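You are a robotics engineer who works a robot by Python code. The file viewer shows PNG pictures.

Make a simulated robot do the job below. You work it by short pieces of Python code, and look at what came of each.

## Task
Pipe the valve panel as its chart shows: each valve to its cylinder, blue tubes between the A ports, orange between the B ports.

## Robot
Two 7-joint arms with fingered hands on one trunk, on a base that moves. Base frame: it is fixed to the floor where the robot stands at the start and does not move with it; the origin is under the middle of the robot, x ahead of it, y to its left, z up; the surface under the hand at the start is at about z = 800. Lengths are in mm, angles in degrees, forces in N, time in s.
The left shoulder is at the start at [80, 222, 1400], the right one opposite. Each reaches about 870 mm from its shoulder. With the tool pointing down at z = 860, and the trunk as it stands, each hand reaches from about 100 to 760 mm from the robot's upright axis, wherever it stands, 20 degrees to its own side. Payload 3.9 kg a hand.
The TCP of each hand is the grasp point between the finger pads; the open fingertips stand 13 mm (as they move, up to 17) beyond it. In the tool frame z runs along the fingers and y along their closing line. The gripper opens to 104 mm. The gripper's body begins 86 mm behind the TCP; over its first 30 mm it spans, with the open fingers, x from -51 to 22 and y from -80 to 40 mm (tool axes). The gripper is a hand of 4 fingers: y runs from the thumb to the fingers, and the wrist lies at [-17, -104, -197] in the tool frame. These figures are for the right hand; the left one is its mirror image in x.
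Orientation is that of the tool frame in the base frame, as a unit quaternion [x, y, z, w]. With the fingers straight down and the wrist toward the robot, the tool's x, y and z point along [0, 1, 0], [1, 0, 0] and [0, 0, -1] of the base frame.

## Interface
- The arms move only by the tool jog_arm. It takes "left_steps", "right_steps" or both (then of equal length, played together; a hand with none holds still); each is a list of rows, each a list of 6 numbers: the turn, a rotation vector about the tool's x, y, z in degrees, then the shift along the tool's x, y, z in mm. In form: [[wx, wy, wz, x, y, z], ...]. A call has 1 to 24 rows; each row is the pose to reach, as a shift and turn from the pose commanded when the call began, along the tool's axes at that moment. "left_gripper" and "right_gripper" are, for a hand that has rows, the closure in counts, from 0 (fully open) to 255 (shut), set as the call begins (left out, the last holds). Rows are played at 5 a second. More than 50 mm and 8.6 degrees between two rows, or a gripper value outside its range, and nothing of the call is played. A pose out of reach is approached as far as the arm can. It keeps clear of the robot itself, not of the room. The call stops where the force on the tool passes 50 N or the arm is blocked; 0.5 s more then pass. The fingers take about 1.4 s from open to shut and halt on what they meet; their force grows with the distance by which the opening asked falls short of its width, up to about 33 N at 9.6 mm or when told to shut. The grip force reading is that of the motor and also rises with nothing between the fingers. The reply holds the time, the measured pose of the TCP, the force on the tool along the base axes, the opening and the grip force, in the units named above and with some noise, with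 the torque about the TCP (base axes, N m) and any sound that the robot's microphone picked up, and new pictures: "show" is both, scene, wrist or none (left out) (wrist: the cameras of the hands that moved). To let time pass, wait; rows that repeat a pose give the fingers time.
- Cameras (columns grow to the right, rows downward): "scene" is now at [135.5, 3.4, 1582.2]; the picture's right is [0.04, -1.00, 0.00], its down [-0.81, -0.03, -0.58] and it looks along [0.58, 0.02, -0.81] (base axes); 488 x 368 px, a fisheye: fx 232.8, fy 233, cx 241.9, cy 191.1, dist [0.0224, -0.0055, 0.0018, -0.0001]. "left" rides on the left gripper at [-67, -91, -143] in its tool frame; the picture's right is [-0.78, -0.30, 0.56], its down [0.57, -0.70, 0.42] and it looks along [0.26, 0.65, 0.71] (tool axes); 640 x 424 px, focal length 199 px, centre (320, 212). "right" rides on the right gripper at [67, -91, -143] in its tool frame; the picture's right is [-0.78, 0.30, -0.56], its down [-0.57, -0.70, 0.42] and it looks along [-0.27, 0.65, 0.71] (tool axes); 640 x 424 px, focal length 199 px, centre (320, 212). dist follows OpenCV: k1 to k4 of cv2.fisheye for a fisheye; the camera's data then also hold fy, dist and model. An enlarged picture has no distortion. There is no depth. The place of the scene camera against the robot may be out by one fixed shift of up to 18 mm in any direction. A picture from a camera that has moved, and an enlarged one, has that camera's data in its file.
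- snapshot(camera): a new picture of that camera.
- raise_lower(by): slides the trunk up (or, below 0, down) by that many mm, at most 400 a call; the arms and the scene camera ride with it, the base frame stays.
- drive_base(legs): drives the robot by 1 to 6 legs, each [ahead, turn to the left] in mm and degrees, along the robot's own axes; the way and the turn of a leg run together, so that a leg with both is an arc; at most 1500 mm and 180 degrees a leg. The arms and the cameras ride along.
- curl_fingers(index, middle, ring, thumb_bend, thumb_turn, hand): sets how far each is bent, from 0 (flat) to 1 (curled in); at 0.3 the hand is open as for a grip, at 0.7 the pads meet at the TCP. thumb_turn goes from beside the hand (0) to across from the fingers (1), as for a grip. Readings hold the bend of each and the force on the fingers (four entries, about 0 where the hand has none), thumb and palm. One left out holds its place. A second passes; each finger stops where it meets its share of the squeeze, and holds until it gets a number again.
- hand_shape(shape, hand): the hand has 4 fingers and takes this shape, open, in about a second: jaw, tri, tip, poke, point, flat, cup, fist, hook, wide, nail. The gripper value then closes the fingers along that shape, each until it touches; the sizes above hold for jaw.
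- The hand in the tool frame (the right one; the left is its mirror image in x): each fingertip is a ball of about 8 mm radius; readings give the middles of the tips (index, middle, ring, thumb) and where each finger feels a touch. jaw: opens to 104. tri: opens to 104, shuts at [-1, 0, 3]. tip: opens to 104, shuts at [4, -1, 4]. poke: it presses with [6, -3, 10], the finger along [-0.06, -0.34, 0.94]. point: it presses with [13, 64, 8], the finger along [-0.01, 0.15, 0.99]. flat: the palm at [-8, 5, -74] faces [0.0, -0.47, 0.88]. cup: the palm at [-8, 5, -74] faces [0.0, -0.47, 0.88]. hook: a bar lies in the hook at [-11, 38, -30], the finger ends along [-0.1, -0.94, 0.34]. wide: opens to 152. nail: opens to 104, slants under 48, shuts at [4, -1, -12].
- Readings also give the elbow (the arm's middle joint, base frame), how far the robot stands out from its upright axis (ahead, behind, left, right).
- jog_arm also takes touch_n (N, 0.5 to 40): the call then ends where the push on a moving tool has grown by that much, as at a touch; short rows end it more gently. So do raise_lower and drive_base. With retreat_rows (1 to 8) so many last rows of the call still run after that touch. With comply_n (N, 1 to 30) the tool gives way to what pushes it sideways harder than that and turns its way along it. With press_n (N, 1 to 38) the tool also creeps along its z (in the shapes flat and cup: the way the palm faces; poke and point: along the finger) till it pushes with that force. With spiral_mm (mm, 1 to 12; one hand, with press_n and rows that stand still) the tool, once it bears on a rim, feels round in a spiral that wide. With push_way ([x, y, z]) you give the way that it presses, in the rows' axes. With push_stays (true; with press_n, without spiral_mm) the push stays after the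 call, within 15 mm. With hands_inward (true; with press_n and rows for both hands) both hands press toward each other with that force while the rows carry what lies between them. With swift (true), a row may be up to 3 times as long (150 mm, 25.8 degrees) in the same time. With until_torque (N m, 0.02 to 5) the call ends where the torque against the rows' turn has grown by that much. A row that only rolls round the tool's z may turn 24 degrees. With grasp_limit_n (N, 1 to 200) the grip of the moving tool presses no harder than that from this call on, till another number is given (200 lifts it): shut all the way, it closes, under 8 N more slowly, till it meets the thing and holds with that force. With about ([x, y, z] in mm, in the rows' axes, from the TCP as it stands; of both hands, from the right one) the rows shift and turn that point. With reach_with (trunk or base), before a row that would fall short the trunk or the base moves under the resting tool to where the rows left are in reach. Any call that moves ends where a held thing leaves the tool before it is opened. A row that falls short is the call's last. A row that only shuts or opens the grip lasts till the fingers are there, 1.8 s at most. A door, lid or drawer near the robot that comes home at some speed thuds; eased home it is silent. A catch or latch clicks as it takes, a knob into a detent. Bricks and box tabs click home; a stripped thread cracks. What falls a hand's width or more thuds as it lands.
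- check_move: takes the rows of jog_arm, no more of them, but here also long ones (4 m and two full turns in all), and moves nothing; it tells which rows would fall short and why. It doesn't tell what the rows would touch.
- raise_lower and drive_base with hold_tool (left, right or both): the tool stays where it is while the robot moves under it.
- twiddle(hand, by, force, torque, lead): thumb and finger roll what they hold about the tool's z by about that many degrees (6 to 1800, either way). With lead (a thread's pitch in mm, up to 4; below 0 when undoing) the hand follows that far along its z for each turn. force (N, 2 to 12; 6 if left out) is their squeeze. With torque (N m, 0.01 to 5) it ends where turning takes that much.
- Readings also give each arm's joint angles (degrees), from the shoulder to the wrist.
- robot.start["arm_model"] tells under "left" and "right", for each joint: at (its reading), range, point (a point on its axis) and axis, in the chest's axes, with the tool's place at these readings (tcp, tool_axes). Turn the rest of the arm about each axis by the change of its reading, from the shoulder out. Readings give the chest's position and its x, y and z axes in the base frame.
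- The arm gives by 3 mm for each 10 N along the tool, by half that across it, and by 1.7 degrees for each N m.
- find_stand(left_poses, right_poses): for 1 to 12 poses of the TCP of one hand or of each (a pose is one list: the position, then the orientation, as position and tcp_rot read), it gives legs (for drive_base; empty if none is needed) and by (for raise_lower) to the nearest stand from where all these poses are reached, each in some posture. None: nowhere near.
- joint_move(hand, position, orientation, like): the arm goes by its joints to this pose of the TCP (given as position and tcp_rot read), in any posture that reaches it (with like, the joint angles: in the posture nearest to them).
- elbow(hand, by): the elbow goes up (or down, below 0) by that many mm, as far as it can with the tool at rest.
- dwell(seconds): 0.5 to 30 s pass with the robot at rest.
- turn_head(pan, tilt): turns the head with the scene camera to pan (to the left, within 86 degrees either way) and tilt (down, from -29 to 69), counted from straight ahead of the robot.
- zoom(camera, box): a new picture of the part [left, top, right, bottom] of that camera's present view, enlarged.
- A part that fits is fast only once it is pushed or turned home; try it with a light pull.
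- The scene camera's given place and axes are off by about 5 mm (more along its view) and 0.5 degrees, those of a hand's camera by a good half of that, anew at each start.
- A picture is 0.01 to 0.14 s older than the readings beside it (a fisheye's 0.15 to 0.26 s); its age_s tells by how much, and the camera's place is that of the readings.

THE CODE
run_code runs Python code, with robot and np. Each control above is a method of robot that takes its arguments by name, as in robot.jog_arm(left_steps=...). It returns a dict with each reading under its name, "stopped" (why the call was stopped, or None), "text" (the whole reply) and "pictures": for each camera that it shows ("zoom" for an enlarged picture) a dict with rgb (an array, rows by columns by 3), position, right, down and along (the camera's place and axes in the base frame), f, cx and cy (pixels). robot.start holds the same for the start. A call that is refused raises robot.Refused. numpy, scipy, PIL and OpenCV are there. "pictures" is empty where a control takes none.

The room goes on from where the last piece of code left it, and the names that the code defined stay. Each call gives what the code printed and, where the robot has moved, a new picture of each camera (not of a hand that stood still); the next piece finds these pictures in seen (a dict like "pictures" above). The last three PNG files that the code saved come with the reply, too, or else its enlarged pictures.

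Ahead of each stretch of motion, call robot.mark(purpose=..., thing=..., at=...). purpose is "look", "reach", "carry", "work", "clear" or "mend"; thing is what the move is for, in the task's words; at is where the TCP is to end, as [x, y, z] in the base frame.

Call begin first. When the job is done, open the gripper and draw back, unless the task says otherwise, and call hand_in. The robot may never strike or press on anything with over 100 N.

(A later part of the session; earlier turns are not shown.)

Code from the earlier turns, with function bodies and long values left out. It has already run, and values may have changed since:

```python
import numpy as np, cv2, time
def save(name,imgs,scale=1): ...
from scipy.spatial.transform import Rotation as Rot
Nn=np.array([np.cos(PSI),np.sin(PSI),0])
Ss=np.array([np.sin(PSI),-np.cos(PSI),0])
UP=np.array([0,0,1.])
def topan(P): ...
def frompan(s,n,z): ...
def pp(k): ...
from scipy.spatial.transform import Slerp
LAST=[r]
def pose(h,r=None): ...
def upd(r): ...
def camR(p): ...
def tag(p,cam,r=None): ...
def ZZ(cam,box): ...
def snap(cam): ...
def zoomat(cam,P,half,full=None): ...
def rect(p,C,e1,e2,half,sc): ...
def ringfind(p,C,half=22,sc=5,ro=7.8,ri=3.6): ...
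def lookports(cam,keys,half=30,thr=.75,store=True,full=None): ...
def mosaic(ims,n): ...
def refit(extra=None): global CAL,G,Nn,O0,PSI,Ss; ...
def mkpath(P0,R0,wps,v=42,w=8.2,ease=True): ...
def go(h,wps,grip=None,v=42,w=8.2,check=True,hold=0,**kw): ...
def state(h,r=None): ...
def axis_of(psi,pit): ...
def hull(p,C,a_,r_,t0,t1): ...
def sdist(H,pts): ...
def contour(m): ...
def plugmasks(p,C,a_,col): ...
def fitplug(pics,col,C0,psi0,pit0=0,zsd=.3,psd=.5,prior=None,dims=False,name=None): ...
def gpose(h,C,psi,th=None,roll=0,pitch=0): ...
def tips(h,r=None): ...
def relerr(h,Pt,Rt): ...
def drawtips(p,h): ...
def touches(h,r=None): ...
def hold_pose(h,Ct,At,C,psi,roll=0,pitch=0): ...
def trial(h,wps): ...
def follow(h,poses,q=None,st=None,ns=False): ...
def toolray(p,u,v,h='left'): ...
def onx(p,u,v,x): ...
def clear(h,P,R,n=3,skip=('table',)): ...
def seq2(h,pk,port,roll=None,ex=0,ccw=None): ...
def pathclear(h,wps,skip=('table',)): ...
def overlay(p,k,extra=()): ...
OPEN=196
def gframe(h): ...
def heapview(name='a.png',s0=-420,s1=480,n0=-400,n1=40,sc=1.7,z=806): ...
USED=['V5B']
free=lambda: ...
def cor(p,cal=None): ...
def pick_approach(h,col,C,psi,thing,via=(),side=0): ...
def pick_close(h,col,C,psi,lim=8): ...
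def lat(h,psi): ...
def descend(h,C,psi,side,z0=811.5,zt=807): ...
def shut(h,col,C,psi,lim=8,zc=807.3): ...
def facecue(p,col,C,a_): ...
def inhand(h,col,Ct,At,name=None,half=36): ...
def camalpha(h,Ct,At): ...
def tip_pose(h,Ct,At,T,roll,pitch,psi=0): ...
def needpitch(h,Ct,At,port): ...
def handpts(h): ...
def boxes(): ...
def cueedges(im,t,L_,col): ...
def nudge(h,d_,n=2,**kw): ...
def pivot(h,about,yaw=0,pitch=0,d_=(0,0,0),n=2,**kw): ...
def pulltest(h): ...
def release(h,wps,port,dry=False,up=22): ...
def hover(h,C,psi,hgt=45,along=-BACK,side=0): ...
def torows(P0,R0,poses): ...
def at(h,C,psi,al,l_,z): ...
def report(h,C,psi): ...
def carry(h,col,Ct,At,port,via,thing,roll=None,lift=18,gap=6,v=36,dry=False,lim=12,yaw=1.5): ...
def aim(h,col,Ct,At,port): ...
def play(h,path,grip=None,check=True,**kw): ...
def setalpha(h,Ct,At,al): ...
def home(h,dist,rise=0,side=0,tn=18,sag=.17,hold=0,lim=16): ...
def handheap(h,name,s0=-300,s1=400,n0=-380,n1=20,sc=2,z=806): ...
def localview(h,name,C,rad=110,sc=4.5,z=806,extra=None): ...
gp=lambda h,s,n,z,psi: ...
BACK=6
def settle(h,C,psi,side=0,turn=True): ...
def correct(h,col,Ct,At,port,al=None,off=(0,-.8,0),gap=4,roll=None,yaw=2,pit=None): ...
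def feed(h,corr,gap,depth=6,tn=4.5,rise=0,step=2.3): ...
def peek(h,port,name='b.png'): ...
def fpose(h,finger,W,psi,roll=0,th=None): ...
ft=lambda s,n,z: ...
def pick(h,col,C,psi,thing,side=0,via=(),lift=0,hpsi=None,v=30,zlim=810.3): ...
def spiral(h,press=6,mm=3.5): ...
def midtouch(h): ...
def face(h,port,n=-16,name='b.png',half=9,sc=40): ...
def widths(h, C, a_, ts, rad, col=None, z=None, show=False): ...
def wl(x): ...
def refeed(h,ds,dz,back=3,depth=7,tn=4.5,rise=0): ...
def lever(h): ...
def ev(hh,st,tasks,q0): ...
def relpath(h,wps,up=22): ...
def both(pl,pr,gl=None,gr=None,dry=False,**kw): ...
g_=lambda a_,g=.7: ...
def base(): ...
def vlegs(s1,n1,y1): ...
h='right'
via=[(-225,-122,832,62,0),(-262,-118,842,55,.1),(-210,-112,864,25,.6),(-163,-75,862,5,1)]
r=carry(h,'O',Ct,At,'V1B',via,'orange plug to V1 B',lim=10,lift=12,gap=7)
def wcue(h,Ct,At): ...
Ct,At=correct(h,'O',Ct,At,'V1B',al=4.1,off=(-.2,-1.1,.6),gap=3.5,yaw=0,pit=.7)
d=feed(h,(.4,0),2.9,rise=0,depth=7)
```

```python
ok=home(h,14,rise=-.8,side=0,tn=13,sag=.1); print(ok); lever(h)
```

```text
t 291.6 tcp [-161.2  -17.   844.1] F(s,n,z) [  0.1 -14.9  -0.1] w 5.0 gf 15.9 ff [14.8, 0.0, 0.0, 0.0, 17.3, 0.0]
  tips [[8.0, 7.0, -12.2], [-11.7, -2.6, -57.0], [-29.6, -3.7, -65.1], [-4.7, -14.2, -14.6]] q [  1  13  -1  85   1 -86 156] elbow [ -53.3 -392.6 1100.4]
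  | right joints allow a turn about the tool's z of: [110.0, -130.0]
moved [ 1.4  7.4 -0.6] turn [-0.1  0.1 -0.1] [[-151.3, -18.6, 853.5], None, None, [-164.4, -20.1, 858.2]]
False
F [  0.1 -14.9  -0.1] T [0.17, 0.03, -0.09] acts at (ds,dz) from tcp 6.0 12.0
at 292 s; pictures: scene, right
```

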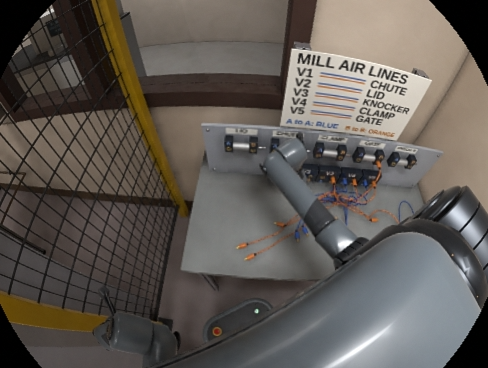

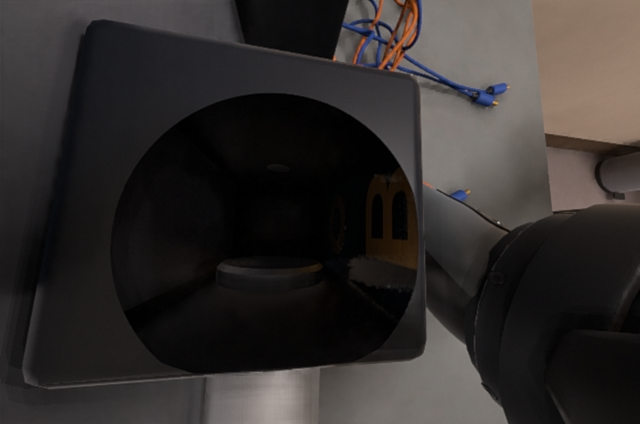

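```python
ok=home(h,4.4,tn=7,sag=.05,lim=18); print(ok); lever(h)
```

```text
t 292.3 tcp [-160.9  -12.   844. ] F(s,n,z) [ -1.6 -16.   -1.4] w 4.3 gf 17.8 ff [17.4, 0.0, 0.1, 0.0, 20.4, 0.0]
  tips [[8.0, 7.0, -12.2], [-11.7, -2.6, -57.0], [-29.6, -3.7, -65.1], [-4.1, -11.5, -13.3]] q [  2  13  -1  84   1 -86 156] elbow [ -53.3 -391.2 1098.4]
  | right joints allow a turn about the tool's z of: [110.0, -120.0]
  | heard: snap
moved [ 0.2  5.  -0.1] turn [0.  0.1 0. ] [[-151.3, -12.5, 852.7], None, None, [-163.2, -15.3, 858.0]]
True
F [ -1.6 -16.   -1.4] T [0.12, 0.02, -0.11] acts at (ds,dz) from tcp 7.0 7.0
at 292 s; pictures: scene, right
```

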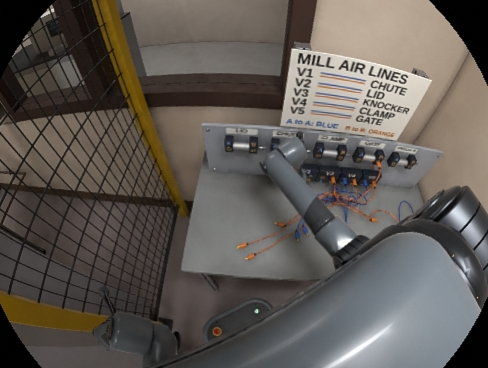

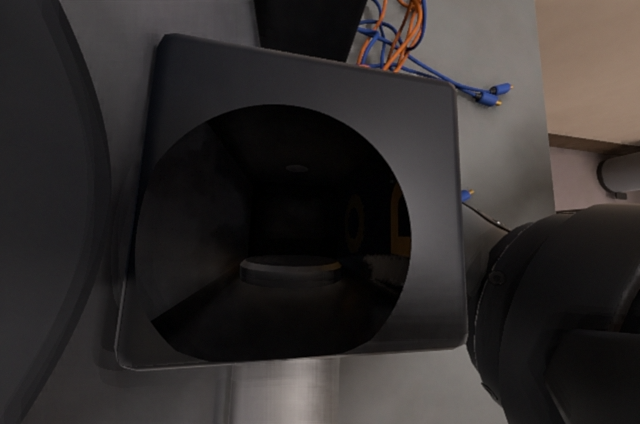

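```python
ok=pulltest(h); print(ok)
if ok:
    USED.append('V1B')
    Cb=frompan(-56,-52,807)
    r=release(h,[hover(h,Cb,62,85)],'V1 B'); state(h)
    fr=localview(h,'a.png',frompan(-50,-90,806),rad=120,sc=5)
    save('b.png',[g_(zoomat(h,frompan(-30,-70,815),60,fr)['rgb'],.75)],2.2)
```

```text
pull: F [ 1.   1.7 -0.6] moved [-0.8 -3.4  0.9] []
True
clear (39.5, 'thip', 'plugV1B') 13
t 297.3 tcp [-67.2 -86.  878.5] F(s,n,z) [-0.3  0.3  0.6] w 25.0 gf 0.0 ff [0.0, 0.0, 0.0, 0.0, 0.0, 0.0]
  tips [[9.3, 18.8, -11.9], [-11.3, -4.3, -46.3], [-30.3, -6.9, -53.9], [-0.2, -21.7, -12.5]] q [-33  39 -13 109 -14 -53 121] elbow [ 127.3 -480.8 1178.3]
  | right joints allow a turn about the tool's z of: [110.0, -350.0]
at 297 s; pictures: scene, right, a.png, b.png
```

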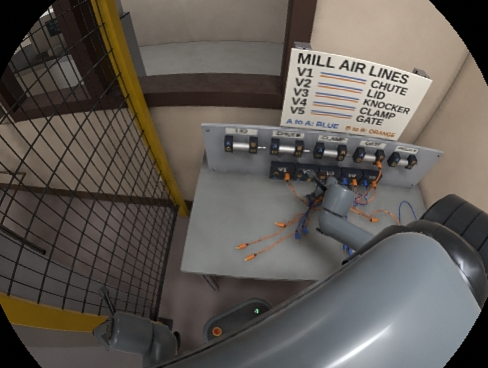

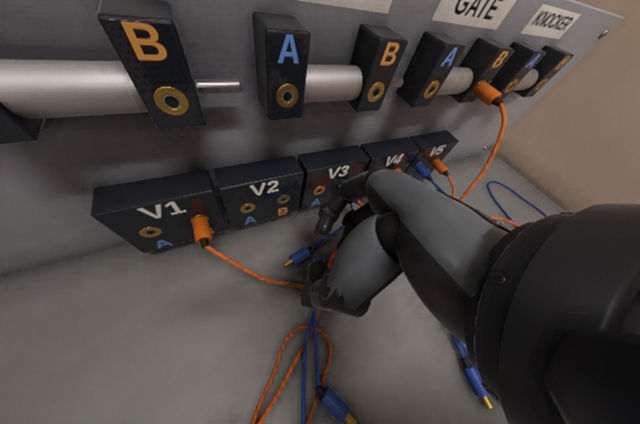

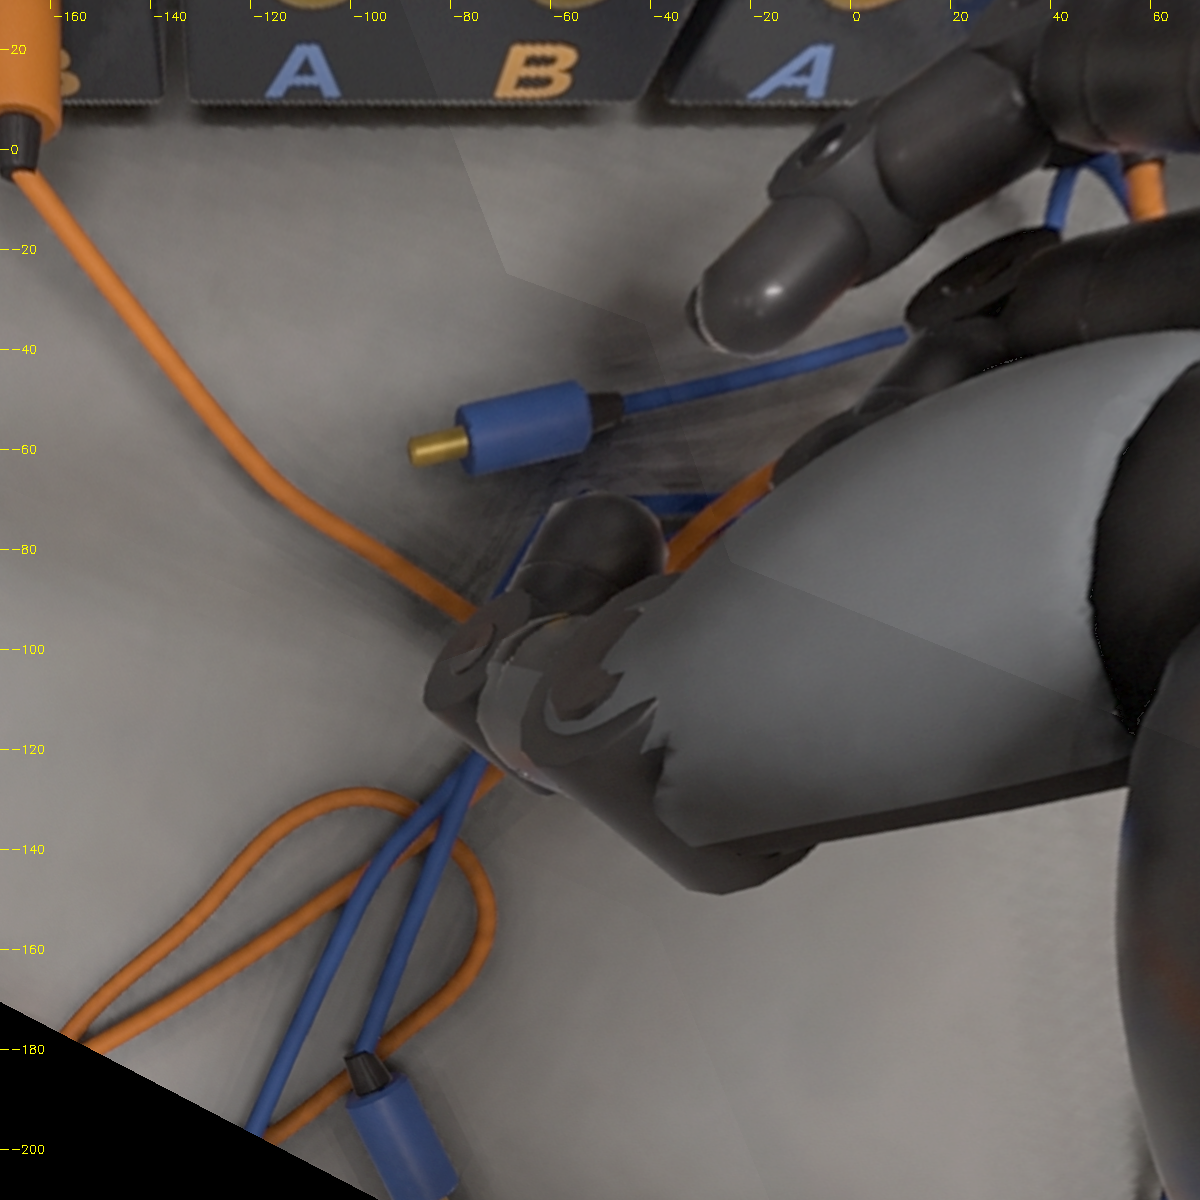

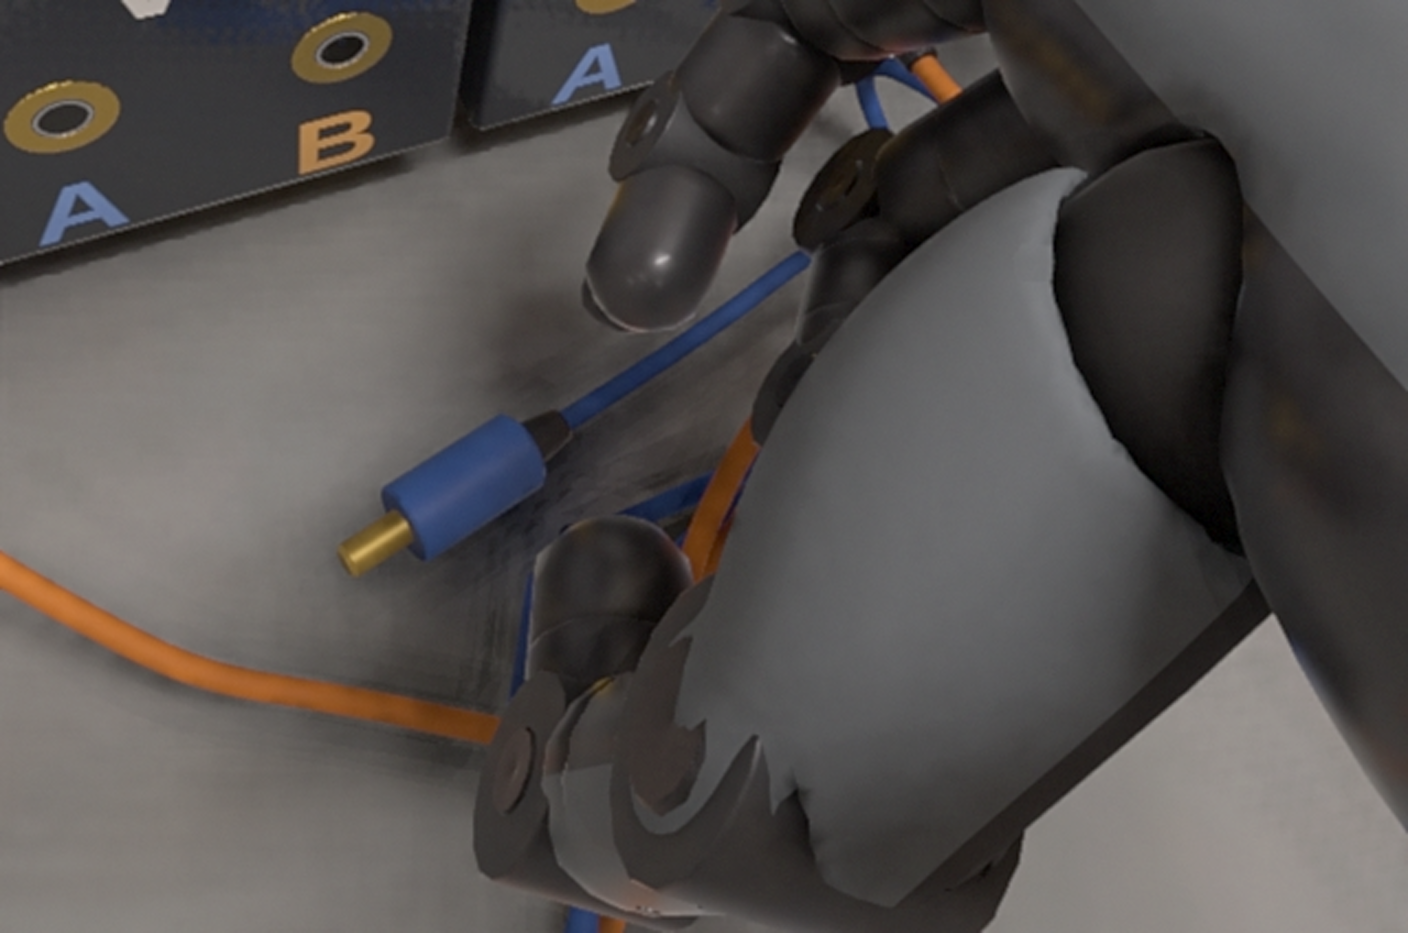

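```python
z=zoomat('scene',frompan(-70,-100,807),31); save('a.png',[g_(z['rgb'],.8)],2.6)
Cb,psb,_,cst=fitplug([zoomat(h,frompan(-65,-55,807),36)],'B',frompan(-65,-55,807),103,name='b.png'); print(topan(Cb),psb,cst)
```

```text
[-66.  -55.8 806.9] 103.35471745434097 21.63875386617019
at 297 s; pictures: a.png, b.png
```

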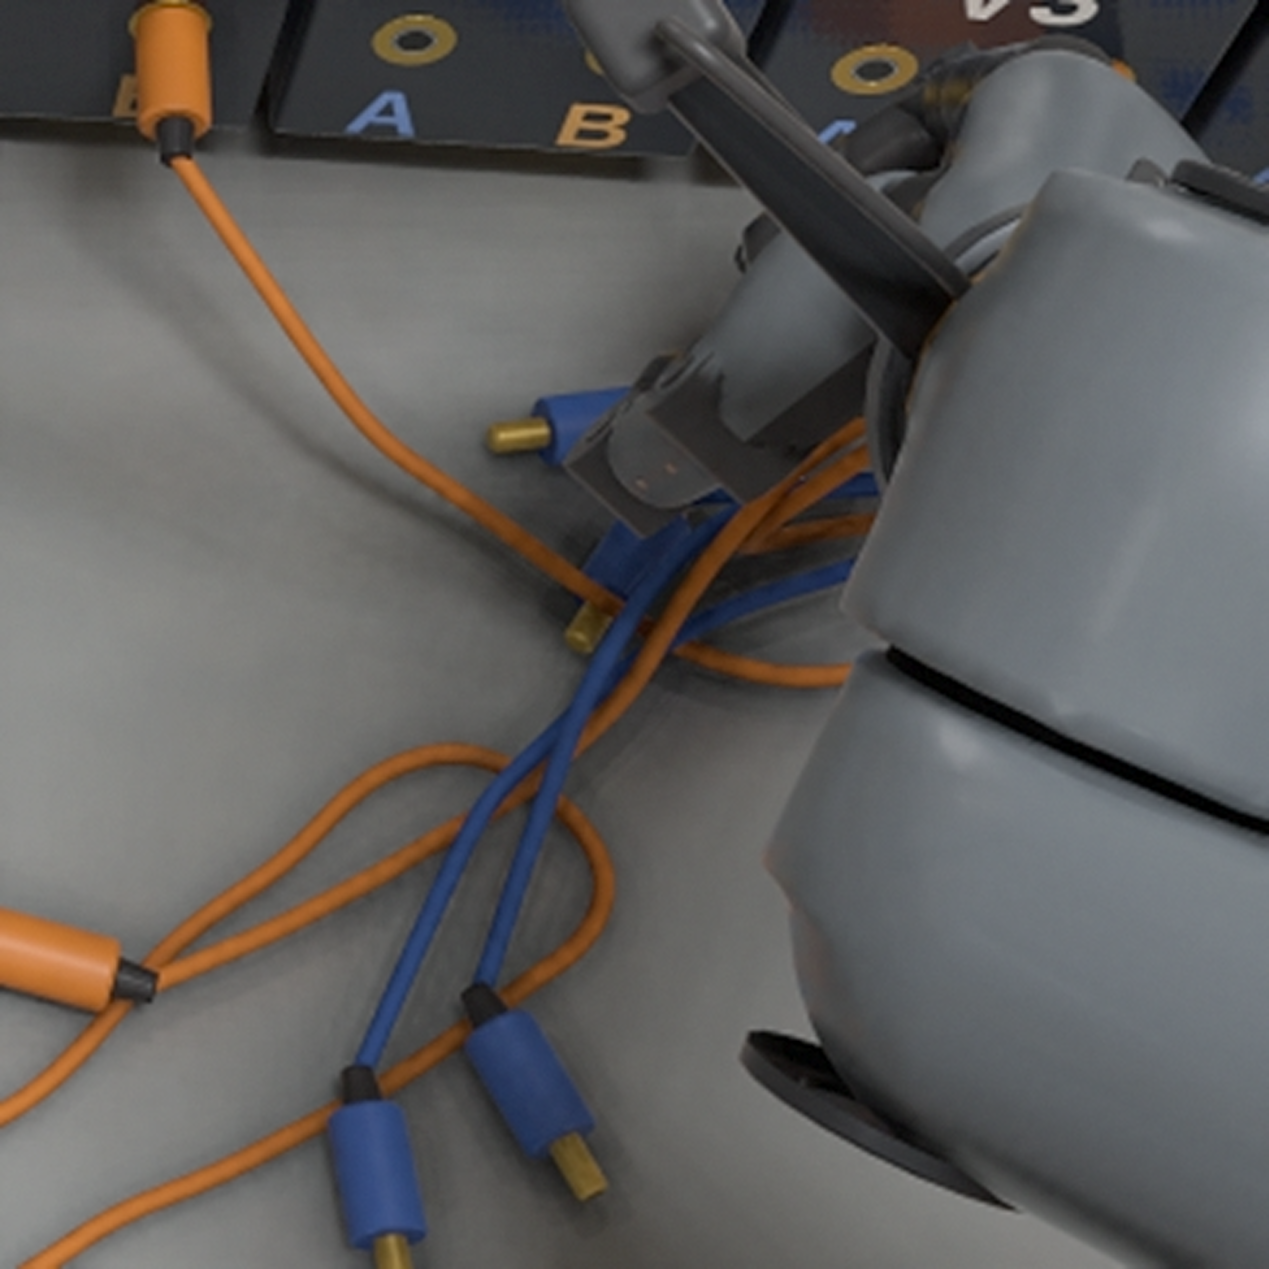

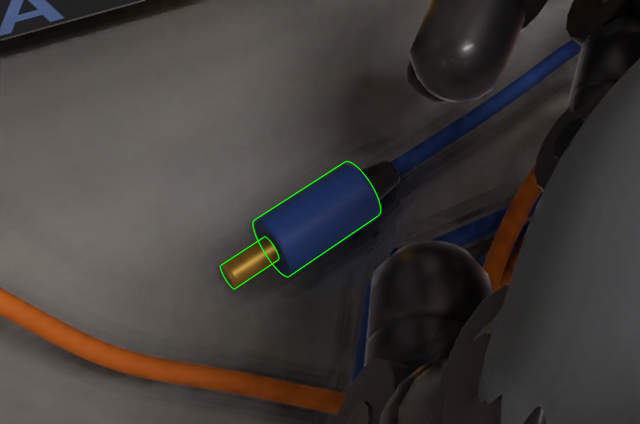

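```python
robot.mark(purpose='reach',thing='blue plug for V2 A',at=Cb.tolist())
hp=52
print(clear(h,*at(h,Cb,hp,0,0,809),4))
r=go(h,[at(h,Cb,hp,0,-3,836),at(h,Cb,hp,0,0,823)],grip=172,v=28); state(h)
Cb,psb,_,cst=fitplug([zoomat(h,Cb,36)],'B',Cb,psb); print(topan(Cb),psb,cst); report(h,Cb,hp)
save('a.png',[g_(zoomat(h,Cb,60)['rgb'],.7)],2)
```

```text
[(19.3, 'ixpip', 'valves'), (25.1, 'ixmcp', 'plugV3B'), (28.6, 'ixmcp', 'valves'), (39.5, 'ixpip', 'plugV3B')]
t 298.5 tcp [-64.5 -54.9 809.4] F(s,n,z) [ 0.1 -0.8  1.2] w 33.8 gf 0.0 ff [0.0, 0.1, 0.0, 0.0, 0.0, 0.0]
  tips [[9.2, 23.6, -10.2], [-11.3, -4.3, -46.3], [-30.3, -6.9, -53.9], [0.2, -25.9, -12.2]] q [-22  31 -15  90 -19 -52 128] elbow [  73.5 -452.6 1135.6]
  | right joints allow a turn about the tool's z of: [160.0, -40.0]
[-65.4 -56.  806.8] 103.80354056213643 37.76074964171437
tips z [820.4 822.8] lat [ 26.3 -23.8] along [-2.5  2. ] None [0.0, 0.1, 0.0, 0.0, 0.0, 0.0]
at 299 s; pictures: scene, right, a.png
```

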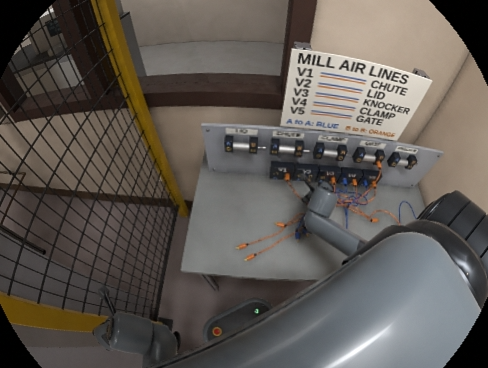

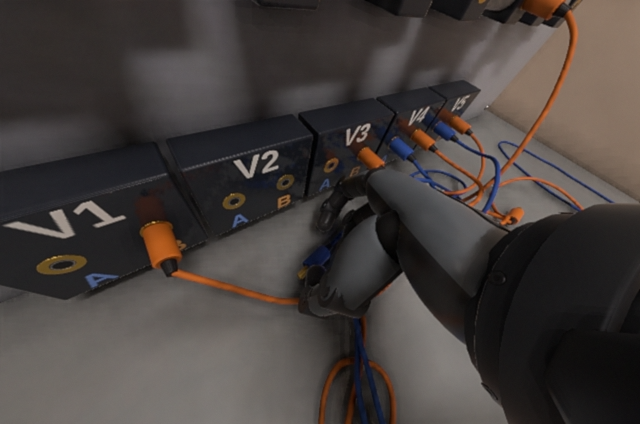

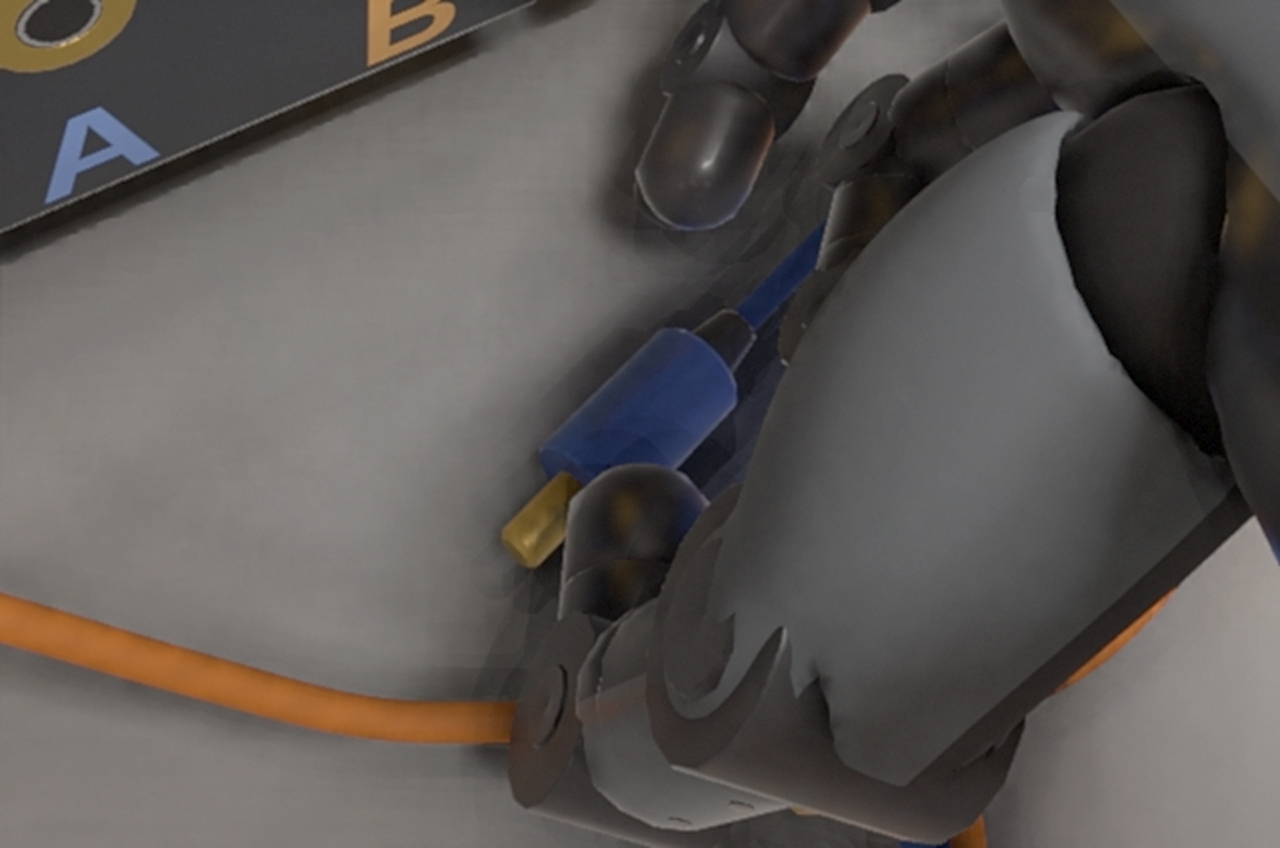

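```python
zz=settle(h,Cb+axis_of(hp,0)*BACK,hp,side=0,turn=False); print(zz)
save('a.png',[g_(zoomat(h,Cb,60)['rgb'],.7)],1.5)
if zz<812:
    r=upd(robot.jog_arm(right_steps=[[0]*6]*2,right_gripper=228,grasp_limit_n=4)); state(h)
    save('b.png',[g_(zoomat(h,Cb,60)['rgb'],.7)],1.5)
    C2,ps2,_,cst=fitplug([zoomat(h,Cb,36)],'B',Cb,70); print(topan(C2),ps2,cst); report(h,C2,ps2)
```

```text
STOPPED: stopped in row 5 (right hand): the force on the tool changed by as much as was asked; the commanded pose now lies on the row's line, as far along as the tool got
tips z [811.9 816.2] lat [ 24.7 -25.2] along [-6.8 -2.2] None [0.0, 0.1, 0.0, 0.0, 0.1, 0.0]
814.2221597925637
at 300 s; pictures: scene, right, a.png
```

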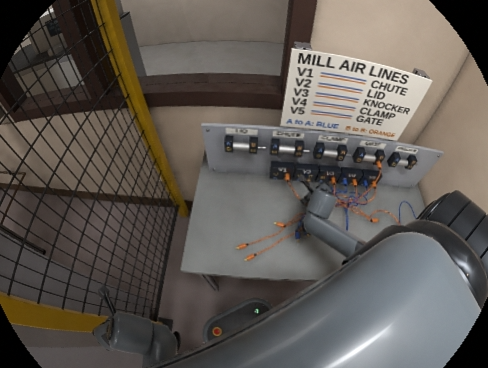

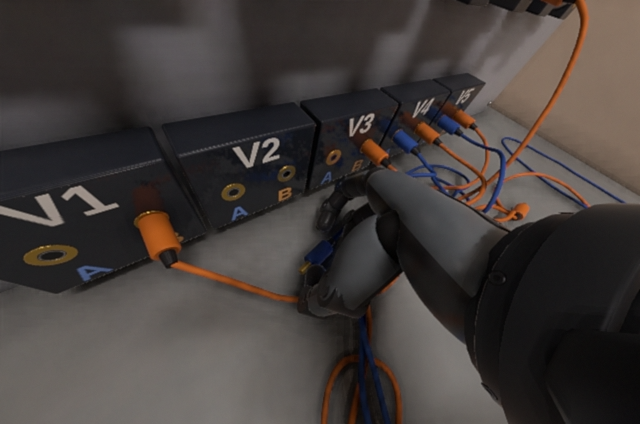

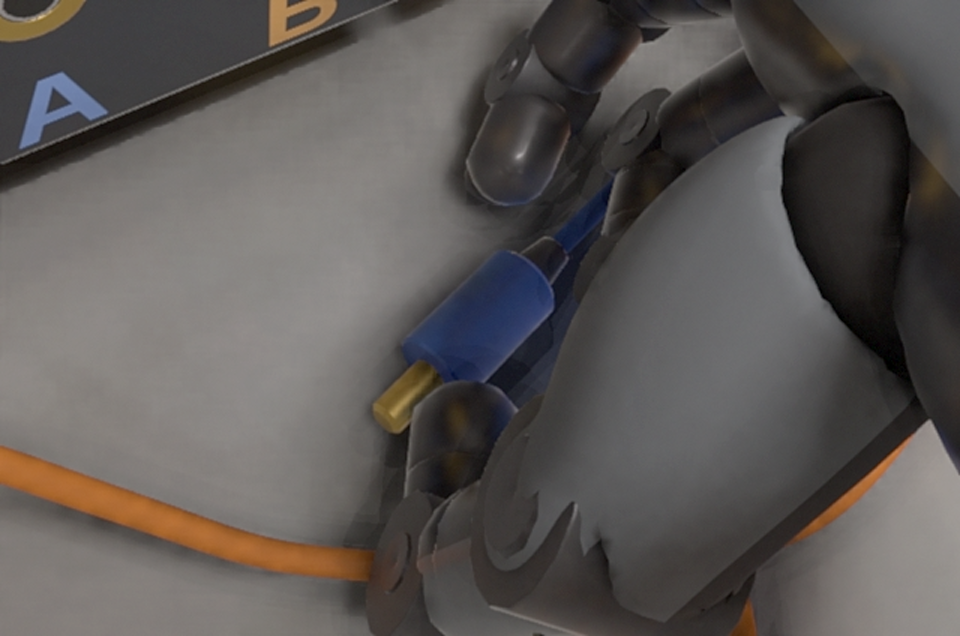

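```python
state(h); r=LAST[0]; F=np.array(r[h+'_ft_force']); T=np.array(r[[k for k in r if k.startswith(h) and 'torque' in k][0]]); print(F@np.c_[Ss,Nn,UP],(T@np.c_[Ss,Nn,UP]).round(3).tolist())
P,R=pose(h)
for k,(p,r_) in handpts(h).items(): print(k,topan(P+R@p),r_)
z=zoomat('scene',frompan(-50,-80,820),31); save('a.png',[g_(z['rgb'],.7)],2.6)
```

```text
t 300.2 tcp [-66.8 -55.1 800.9] F(s,n,z) [-0.  -0.3  2.4] w 34.0 gf 0.2 ff [0.0, 0.1, 0.0, 0.0, 0.1, 0.0]
  tips [[9.2, 23.6, -10.2], [-11.3, -4.3, -46.3], [-30.3, -6.9, -53.9], [1.0, -25.9, -13.9]] q [-21  30 -15  88 -20 -51 129] elbow [  72.2 -454.3 1134.2]
  | right joints allow a turn about the tool's z of: [160.0, -40.0]
  | stopped in row 5 (right hand): the force on the tool changed by as much as was asked; the commanded pose now lies on the row's line, as far along as the tool got
[-0.  -0.3  2.4] [-0.054, -0.054, 0.0]
cam [-135.7  -99.1  973.6] 14
brk [-118.5 -117.   963.6] 9
wrist [ -81.9 -184.1  982.7] 58
flange [ -70.8 -155.8  943.7] 45
palm [ -46.  -103.6  894.4] 30
thb [ -81.3 -100.1  879.7] 22
thip [-90.3 -81.6 818.2] 11
ixmcp [-22.1 -42.3 864.5] 13
ixpip [-29.7 -30.  831.3] 10
ring [-13.1 -70.1 813.7] 10
rmcp [  2.6 -83.  848.4] 13
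at 300 s; pictures: a.png
```

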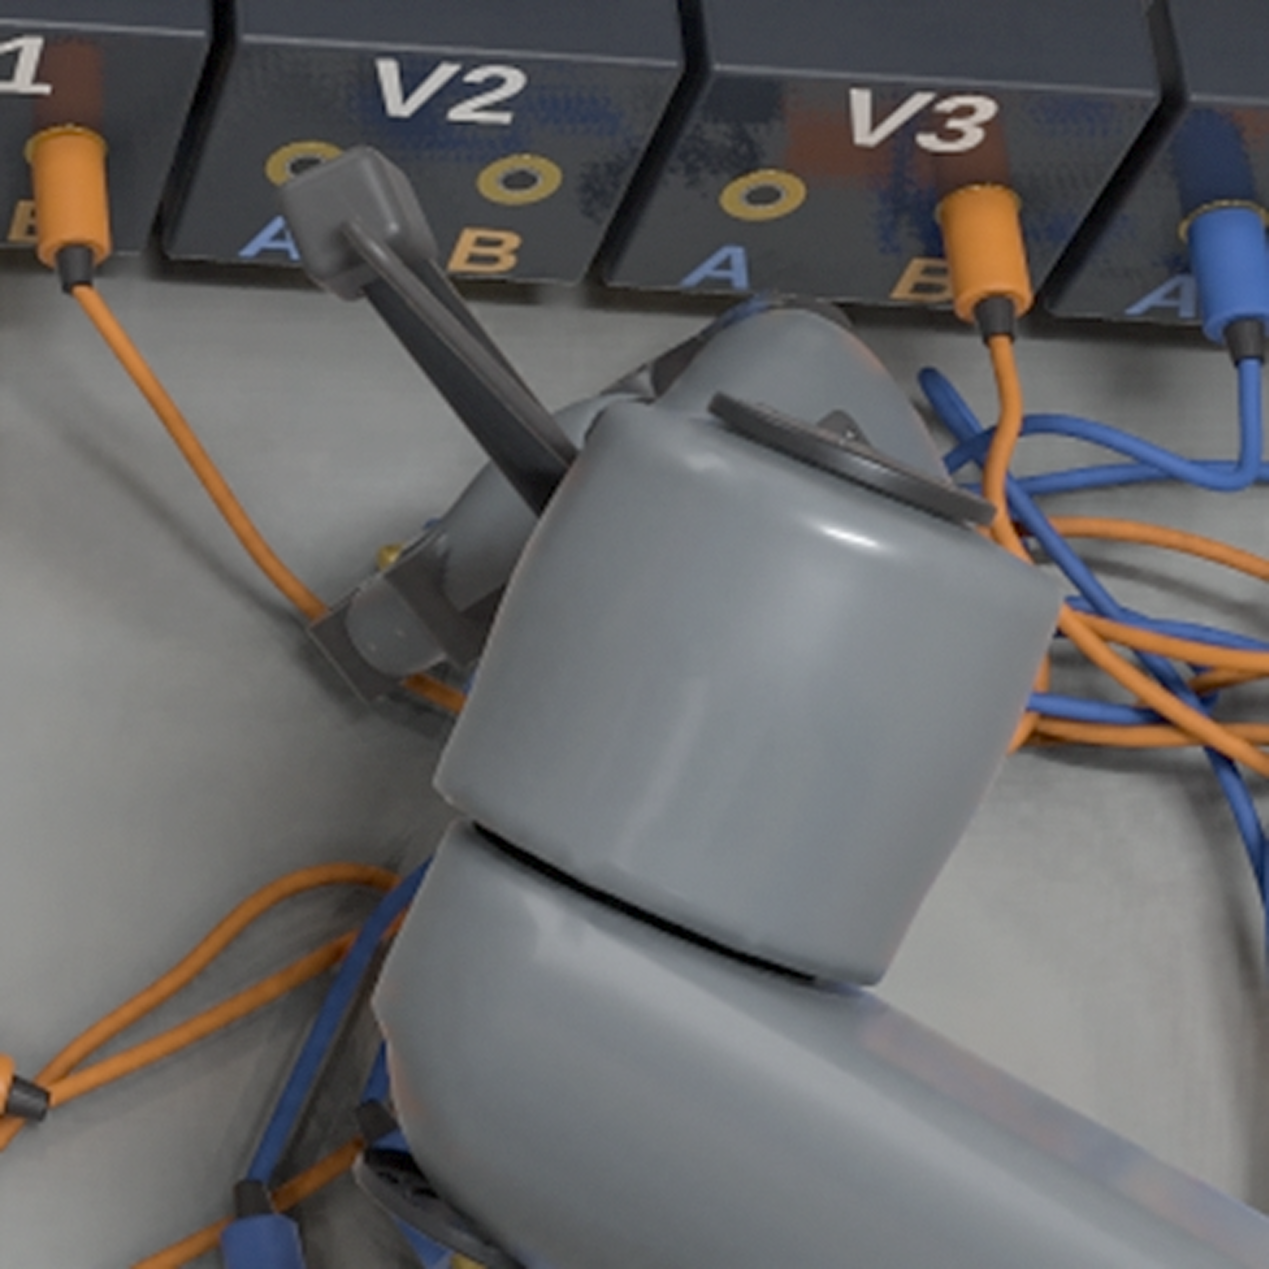

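```python
P,R=pose(h); T0=tips(h)[[0,3]].mean(0); Tt=R.T@(T0-P)
R2=gpose(h,Cb,hp,th=13,roll=-2.5)[1]; sl=Slerp([0,1],Rot.from_matrix([R,R2])); path=[]
for i in(1,2): Ri=sl(i/2).as_matrix(); path.append((T0-Ri@Tt,Ri))
print([topan(p+R_@(R.T@(tips(h)[j]-P))).round(1) for p,R_ in path[-1:] for j in(0,3)])
for zz in np.arange(T0[2]-2.2,803,-2.2): path.append((np.r_[T0[:2],zz]-R2@Tt,R2))
```

```text
[array([-49.2, -37.2, 813.4]), array([-84.2, -73.3, 814.6])]
at 300 s; pictures: none, as the robot has not moved
```

```python
r=play(h,path,check=False,touch_n=4); report(h,Cb,hp); print(np.array(r[h+'_ft_force']))
zz=tips(h)[[0,3],2].mean()
if zz<811.5:
    r=upd(robot.jog_arm(right_steps=[[0]*6]*2,right_gripper=228,grasp_limit_n=4)); state(h)
    C2,ps2,_,cst=fitplug([zoomat(h,Cb,36)],'B',Cb,70); print(topan(C2),ps2,cst); report(h,C2,ps2)
save('b.png',[g_(zoomat(h,Cb,60)['rgb'],.7)],1.8)
```

```text
STOPPED: stopped in row 7 (right hand): the force on the tool changed by as much as was asked; the commanded pose now lies on the row's line, as far along as the tool got
tips z [808.6 809.9] lat [ 26.6 -23.5] along [-1.5  3.8] None [0.0, 0.0, 0.0, 0.1, 0.1, 0.0]
[0.3 1.3 2.8]
t 303.4 tcp [-63.3 -56.5 796.4] F(s,n,z) [-1.3  1.6  3.6] w 23.0 gf 4.0 ff [1.7, 0.0, 0.0, 0.0, 2.1, 0.0]
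  tips [[9.6, 17.8, -12.5], [-10.5, -2.7, -53.0], [-30.5, -6.5, -60.8], [2.6, -19.3, -13.6]] q [-16  29 -18  86 -20 -63 123] elbow [  52.4 -434.4 1124.9]
  | right joints allow a turn about the tool's z of: [140.0, -60.0]
[-64.3 -54.  806.7] 99.43790570349567 45.27406459892434
tips z [810.9 810.1] lat [ 11.  -11.9] along [-13.6  16.5] [[-54.1, -46.7, 807.2], None, None, [-74.5, -63.0, 808.4]] [1.7, 0.0, 0.0, 0.0, 2.1, 0.0]
at 304 s; pictures: scene, right, b.png
```

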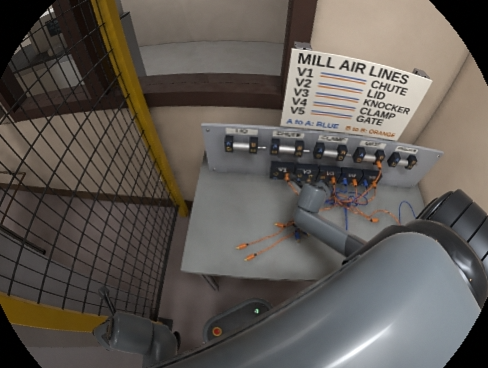

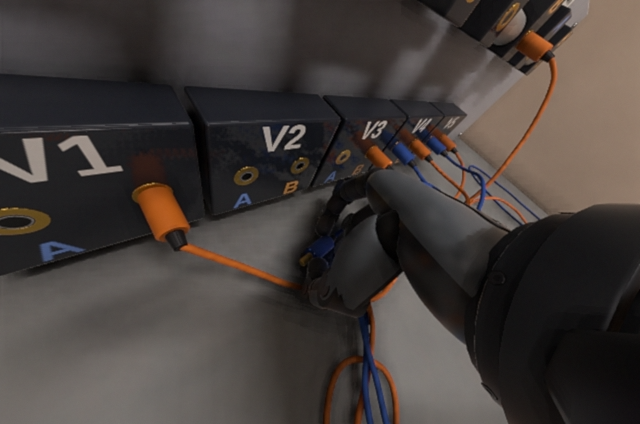

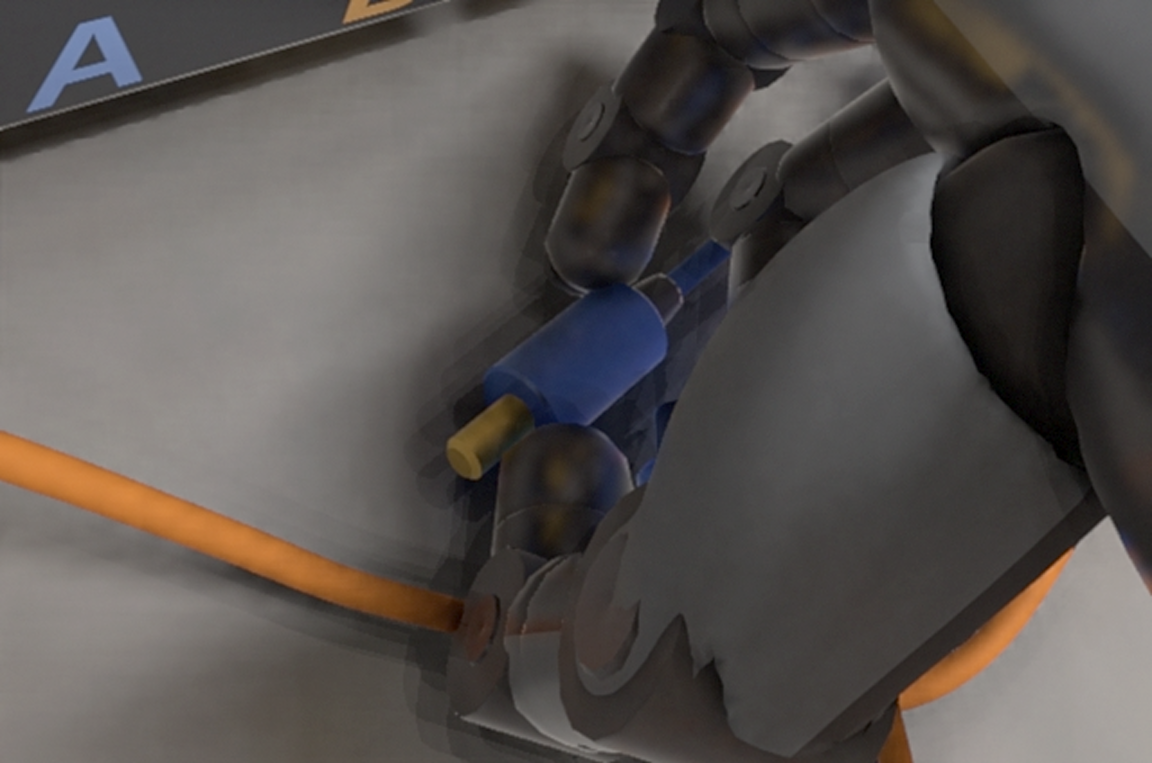

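```python
r=upd(robot.jog_arm(right_steps=[[0]*6]*2,right_gripper=255,grasp_limit_n=8)); state(h)
C2,ps2,_,cst=fitplug([zoomat(h,Cb,36)],'B',C2,ps2); print(topan(C2),ps2,cst); report(h,C2,ps2)
save('a.png',[g_(zoomat(h,Cb,60)['rgb'],.7)],1.5)
```

```text
t 304.4 tcp [-63.6 -56.4 796.5] F(s,n,z) [-1.5  1.   4.2] w 15.0 gf 8.6 ff [2.6, 0.1, 0.1, 0.0, 2.6, 0.0]
  tips [[8.6, 12.4, -13.2], [-10.2, -2.9, -57.2], [-29.5, -4.7, -64.4], [1.9, -14.1, -14.4]] q [-16  29 -18  86 -20 -63 123] elbow [  52.4 -434.4 1124.9]
  | right joints allow a turn about the tool's z of: [140.0, -60.0]
[-57.4 -55.9 806.6] 72.62241704311717 47.43785705684193
tips z [811.4 810.9] lat [ 10.7 -14.6] along [ 2.6 13. ] [[-57.4, -50.8, 806.5], None, None, [-71.2, -60.4, 808.3]] [2.6, 0.1, 0.1, 0.0, 2.6, 0.0]
at 304 s; pictures: scene, right, a.png
```

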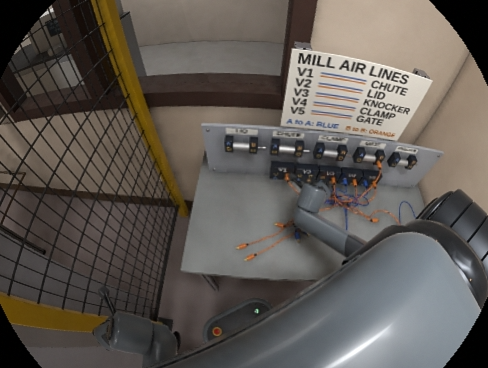

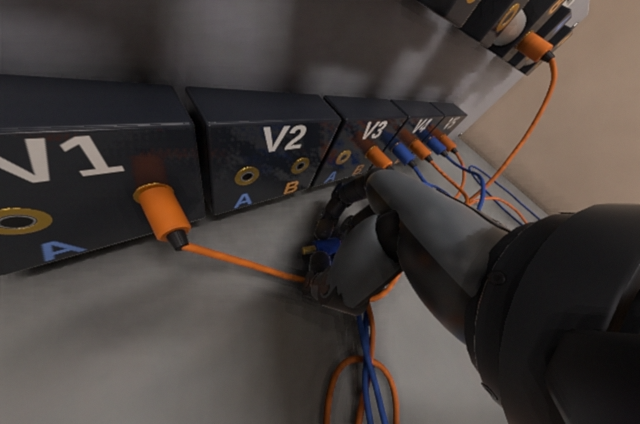

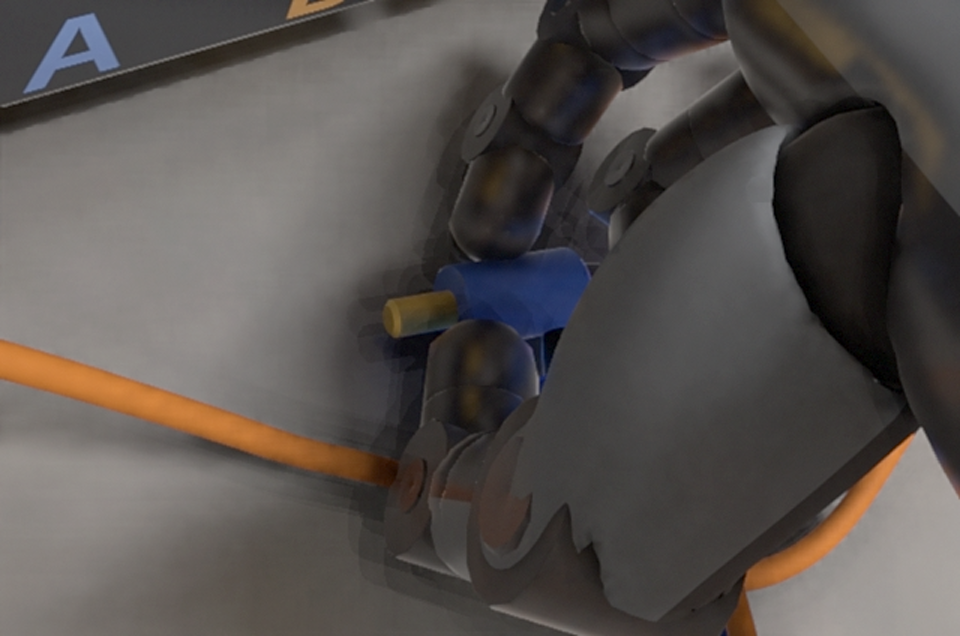

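```python
r=nudge(h,(-21,0,0),3)
C2,ps2,_,cst=fitplug([zoomat(h,C2-Ss*20,36)],'B',C2-Ss*20,ps2); print(topan(C2),ps2,cst); report(h,C2,ps2)
save('a.png',[g_(zoomat(h,C2,60)['rgb'],.7)],1.5)
```

```text
t 305.4 tcp [-82.8 -57.2 797.6] F(s,n,z) [ 1.8 -0.5  3.2] w 10.9 gf 7.7 ff [5.5, 0.0, 0.0, 0.0, 5.3, 0.0]
  tips [[8.6, 12.2, -12.6], [-10.2, -2.9, -57.2], [-29.5, -4.7, -64.4], [-0.3, -11.9, -13.9]] q [-14  27 -19  85 -21 -64 123] elbow [  44.1 -433.6 1118. ]
  | right joints allow a turn about the tool's z of: [130.0, -360.0]
moved [-19.1  -0.8   1.1] [[-78.0, -51.6, 807.1], None, None, [-88.1, -60.4, 808.8]]
[-71.  -57.4 806.5] 69.68276119864221 38.39456627865953
tips z [812.  810.9] lat [  9.2 -15.8] along [ 8.9 14.9] [[-78.0, -51.6, 807.1], None, None, [-88.1, -60.4, 808.8]] [5.5, 0.0, 0.0, 0.0, 5.3, 0.0]
at 306 s; pictures: scene, right, a.png
```

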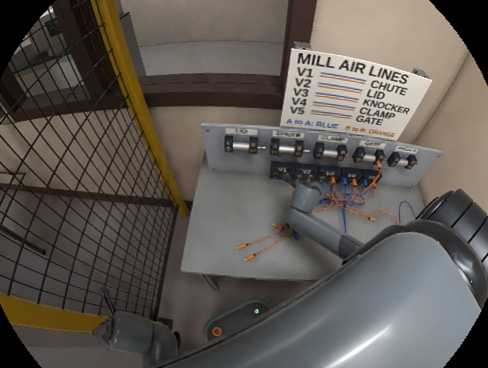

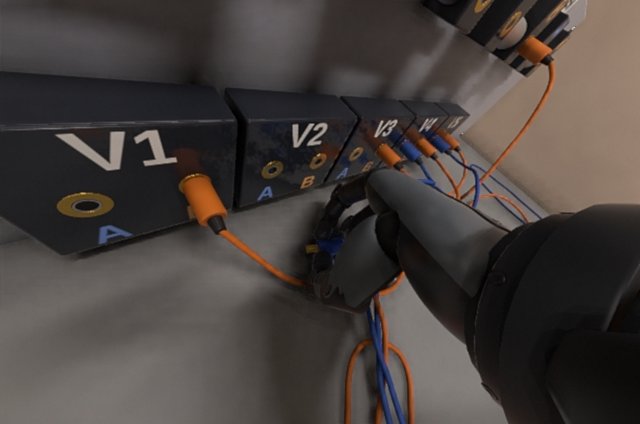

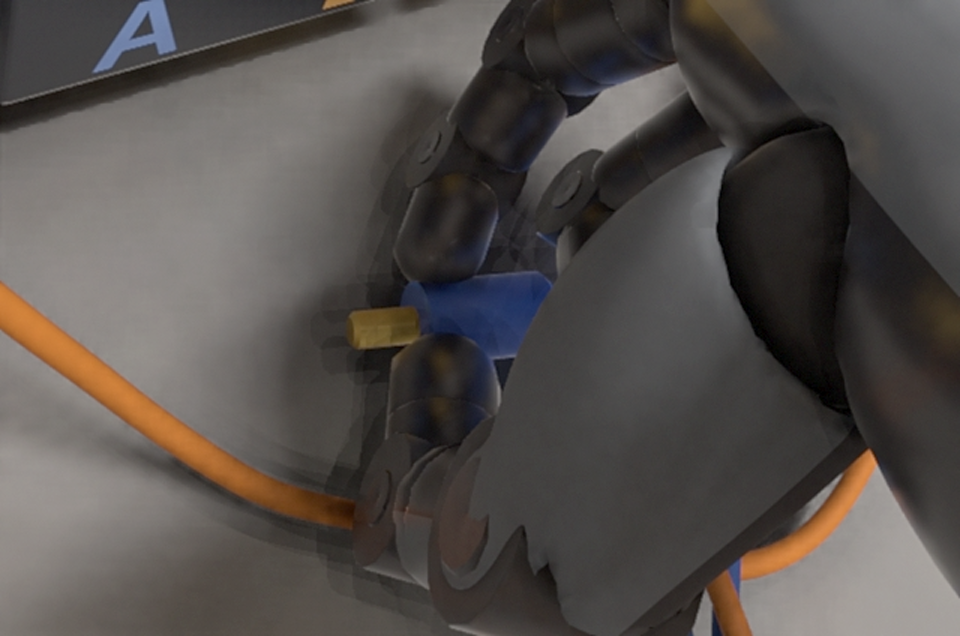

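```python
P,R=pose(h); T0=tips(h)[[0,3]].mean(0); Tt=np.array([4.3,-1.5,-12.5]); hp=60
R2=gpose(h,C2,hp,th=13,roll=-3)[1]; T1=C2+axis_of(ps2,0)*-7; sl=Slerp([0,1],Rot.from_matrix([R,R2])); T0=P+R@Tt
path=[(P,R)]
for u,dz in((.3,2),(.7,2.5),(1,2)):
    Ri=sl(u).as_matrix(); Ti=T0+(T1-T0)*u; Ti[2]=T0[2]+dz; path.append((Ti-Ri@Tt,Ri))
r=play(h,path,grip=OPEN,check=False)
C2,ps2,_,cst=fitplug([zoomat(h,C2,36)],'B',C2,ps2); print(topan(C2),ps2,cst); report(h,C2,ps2); print(np.array(r[h+'_ft_force']))
save('a.png',[g_(zoomat(h,C2,60)['rgb'],.7)],1.5)
```

```text
Traceback (most recent call last):
  File "code146", line 8, in <module>
    C2,ps2,_,cst=fitplug([zoomat(h,C2,36)],'B',C2,ps2); print(topan(C2),ps2,cst); report(h,C2,ps2); print(np.array(r[h+'_ft_force']))
                 ~~~~~~~^^^^^^^^^^^^^^^^^^^^^^^^^^^^^^
  File "code18", line 89, in fitplug
    assert D,'plug not seen'
           ^
AssertionError: plug not seen
at 309 s; pictures: scene, right, 1240_zoom.png
```

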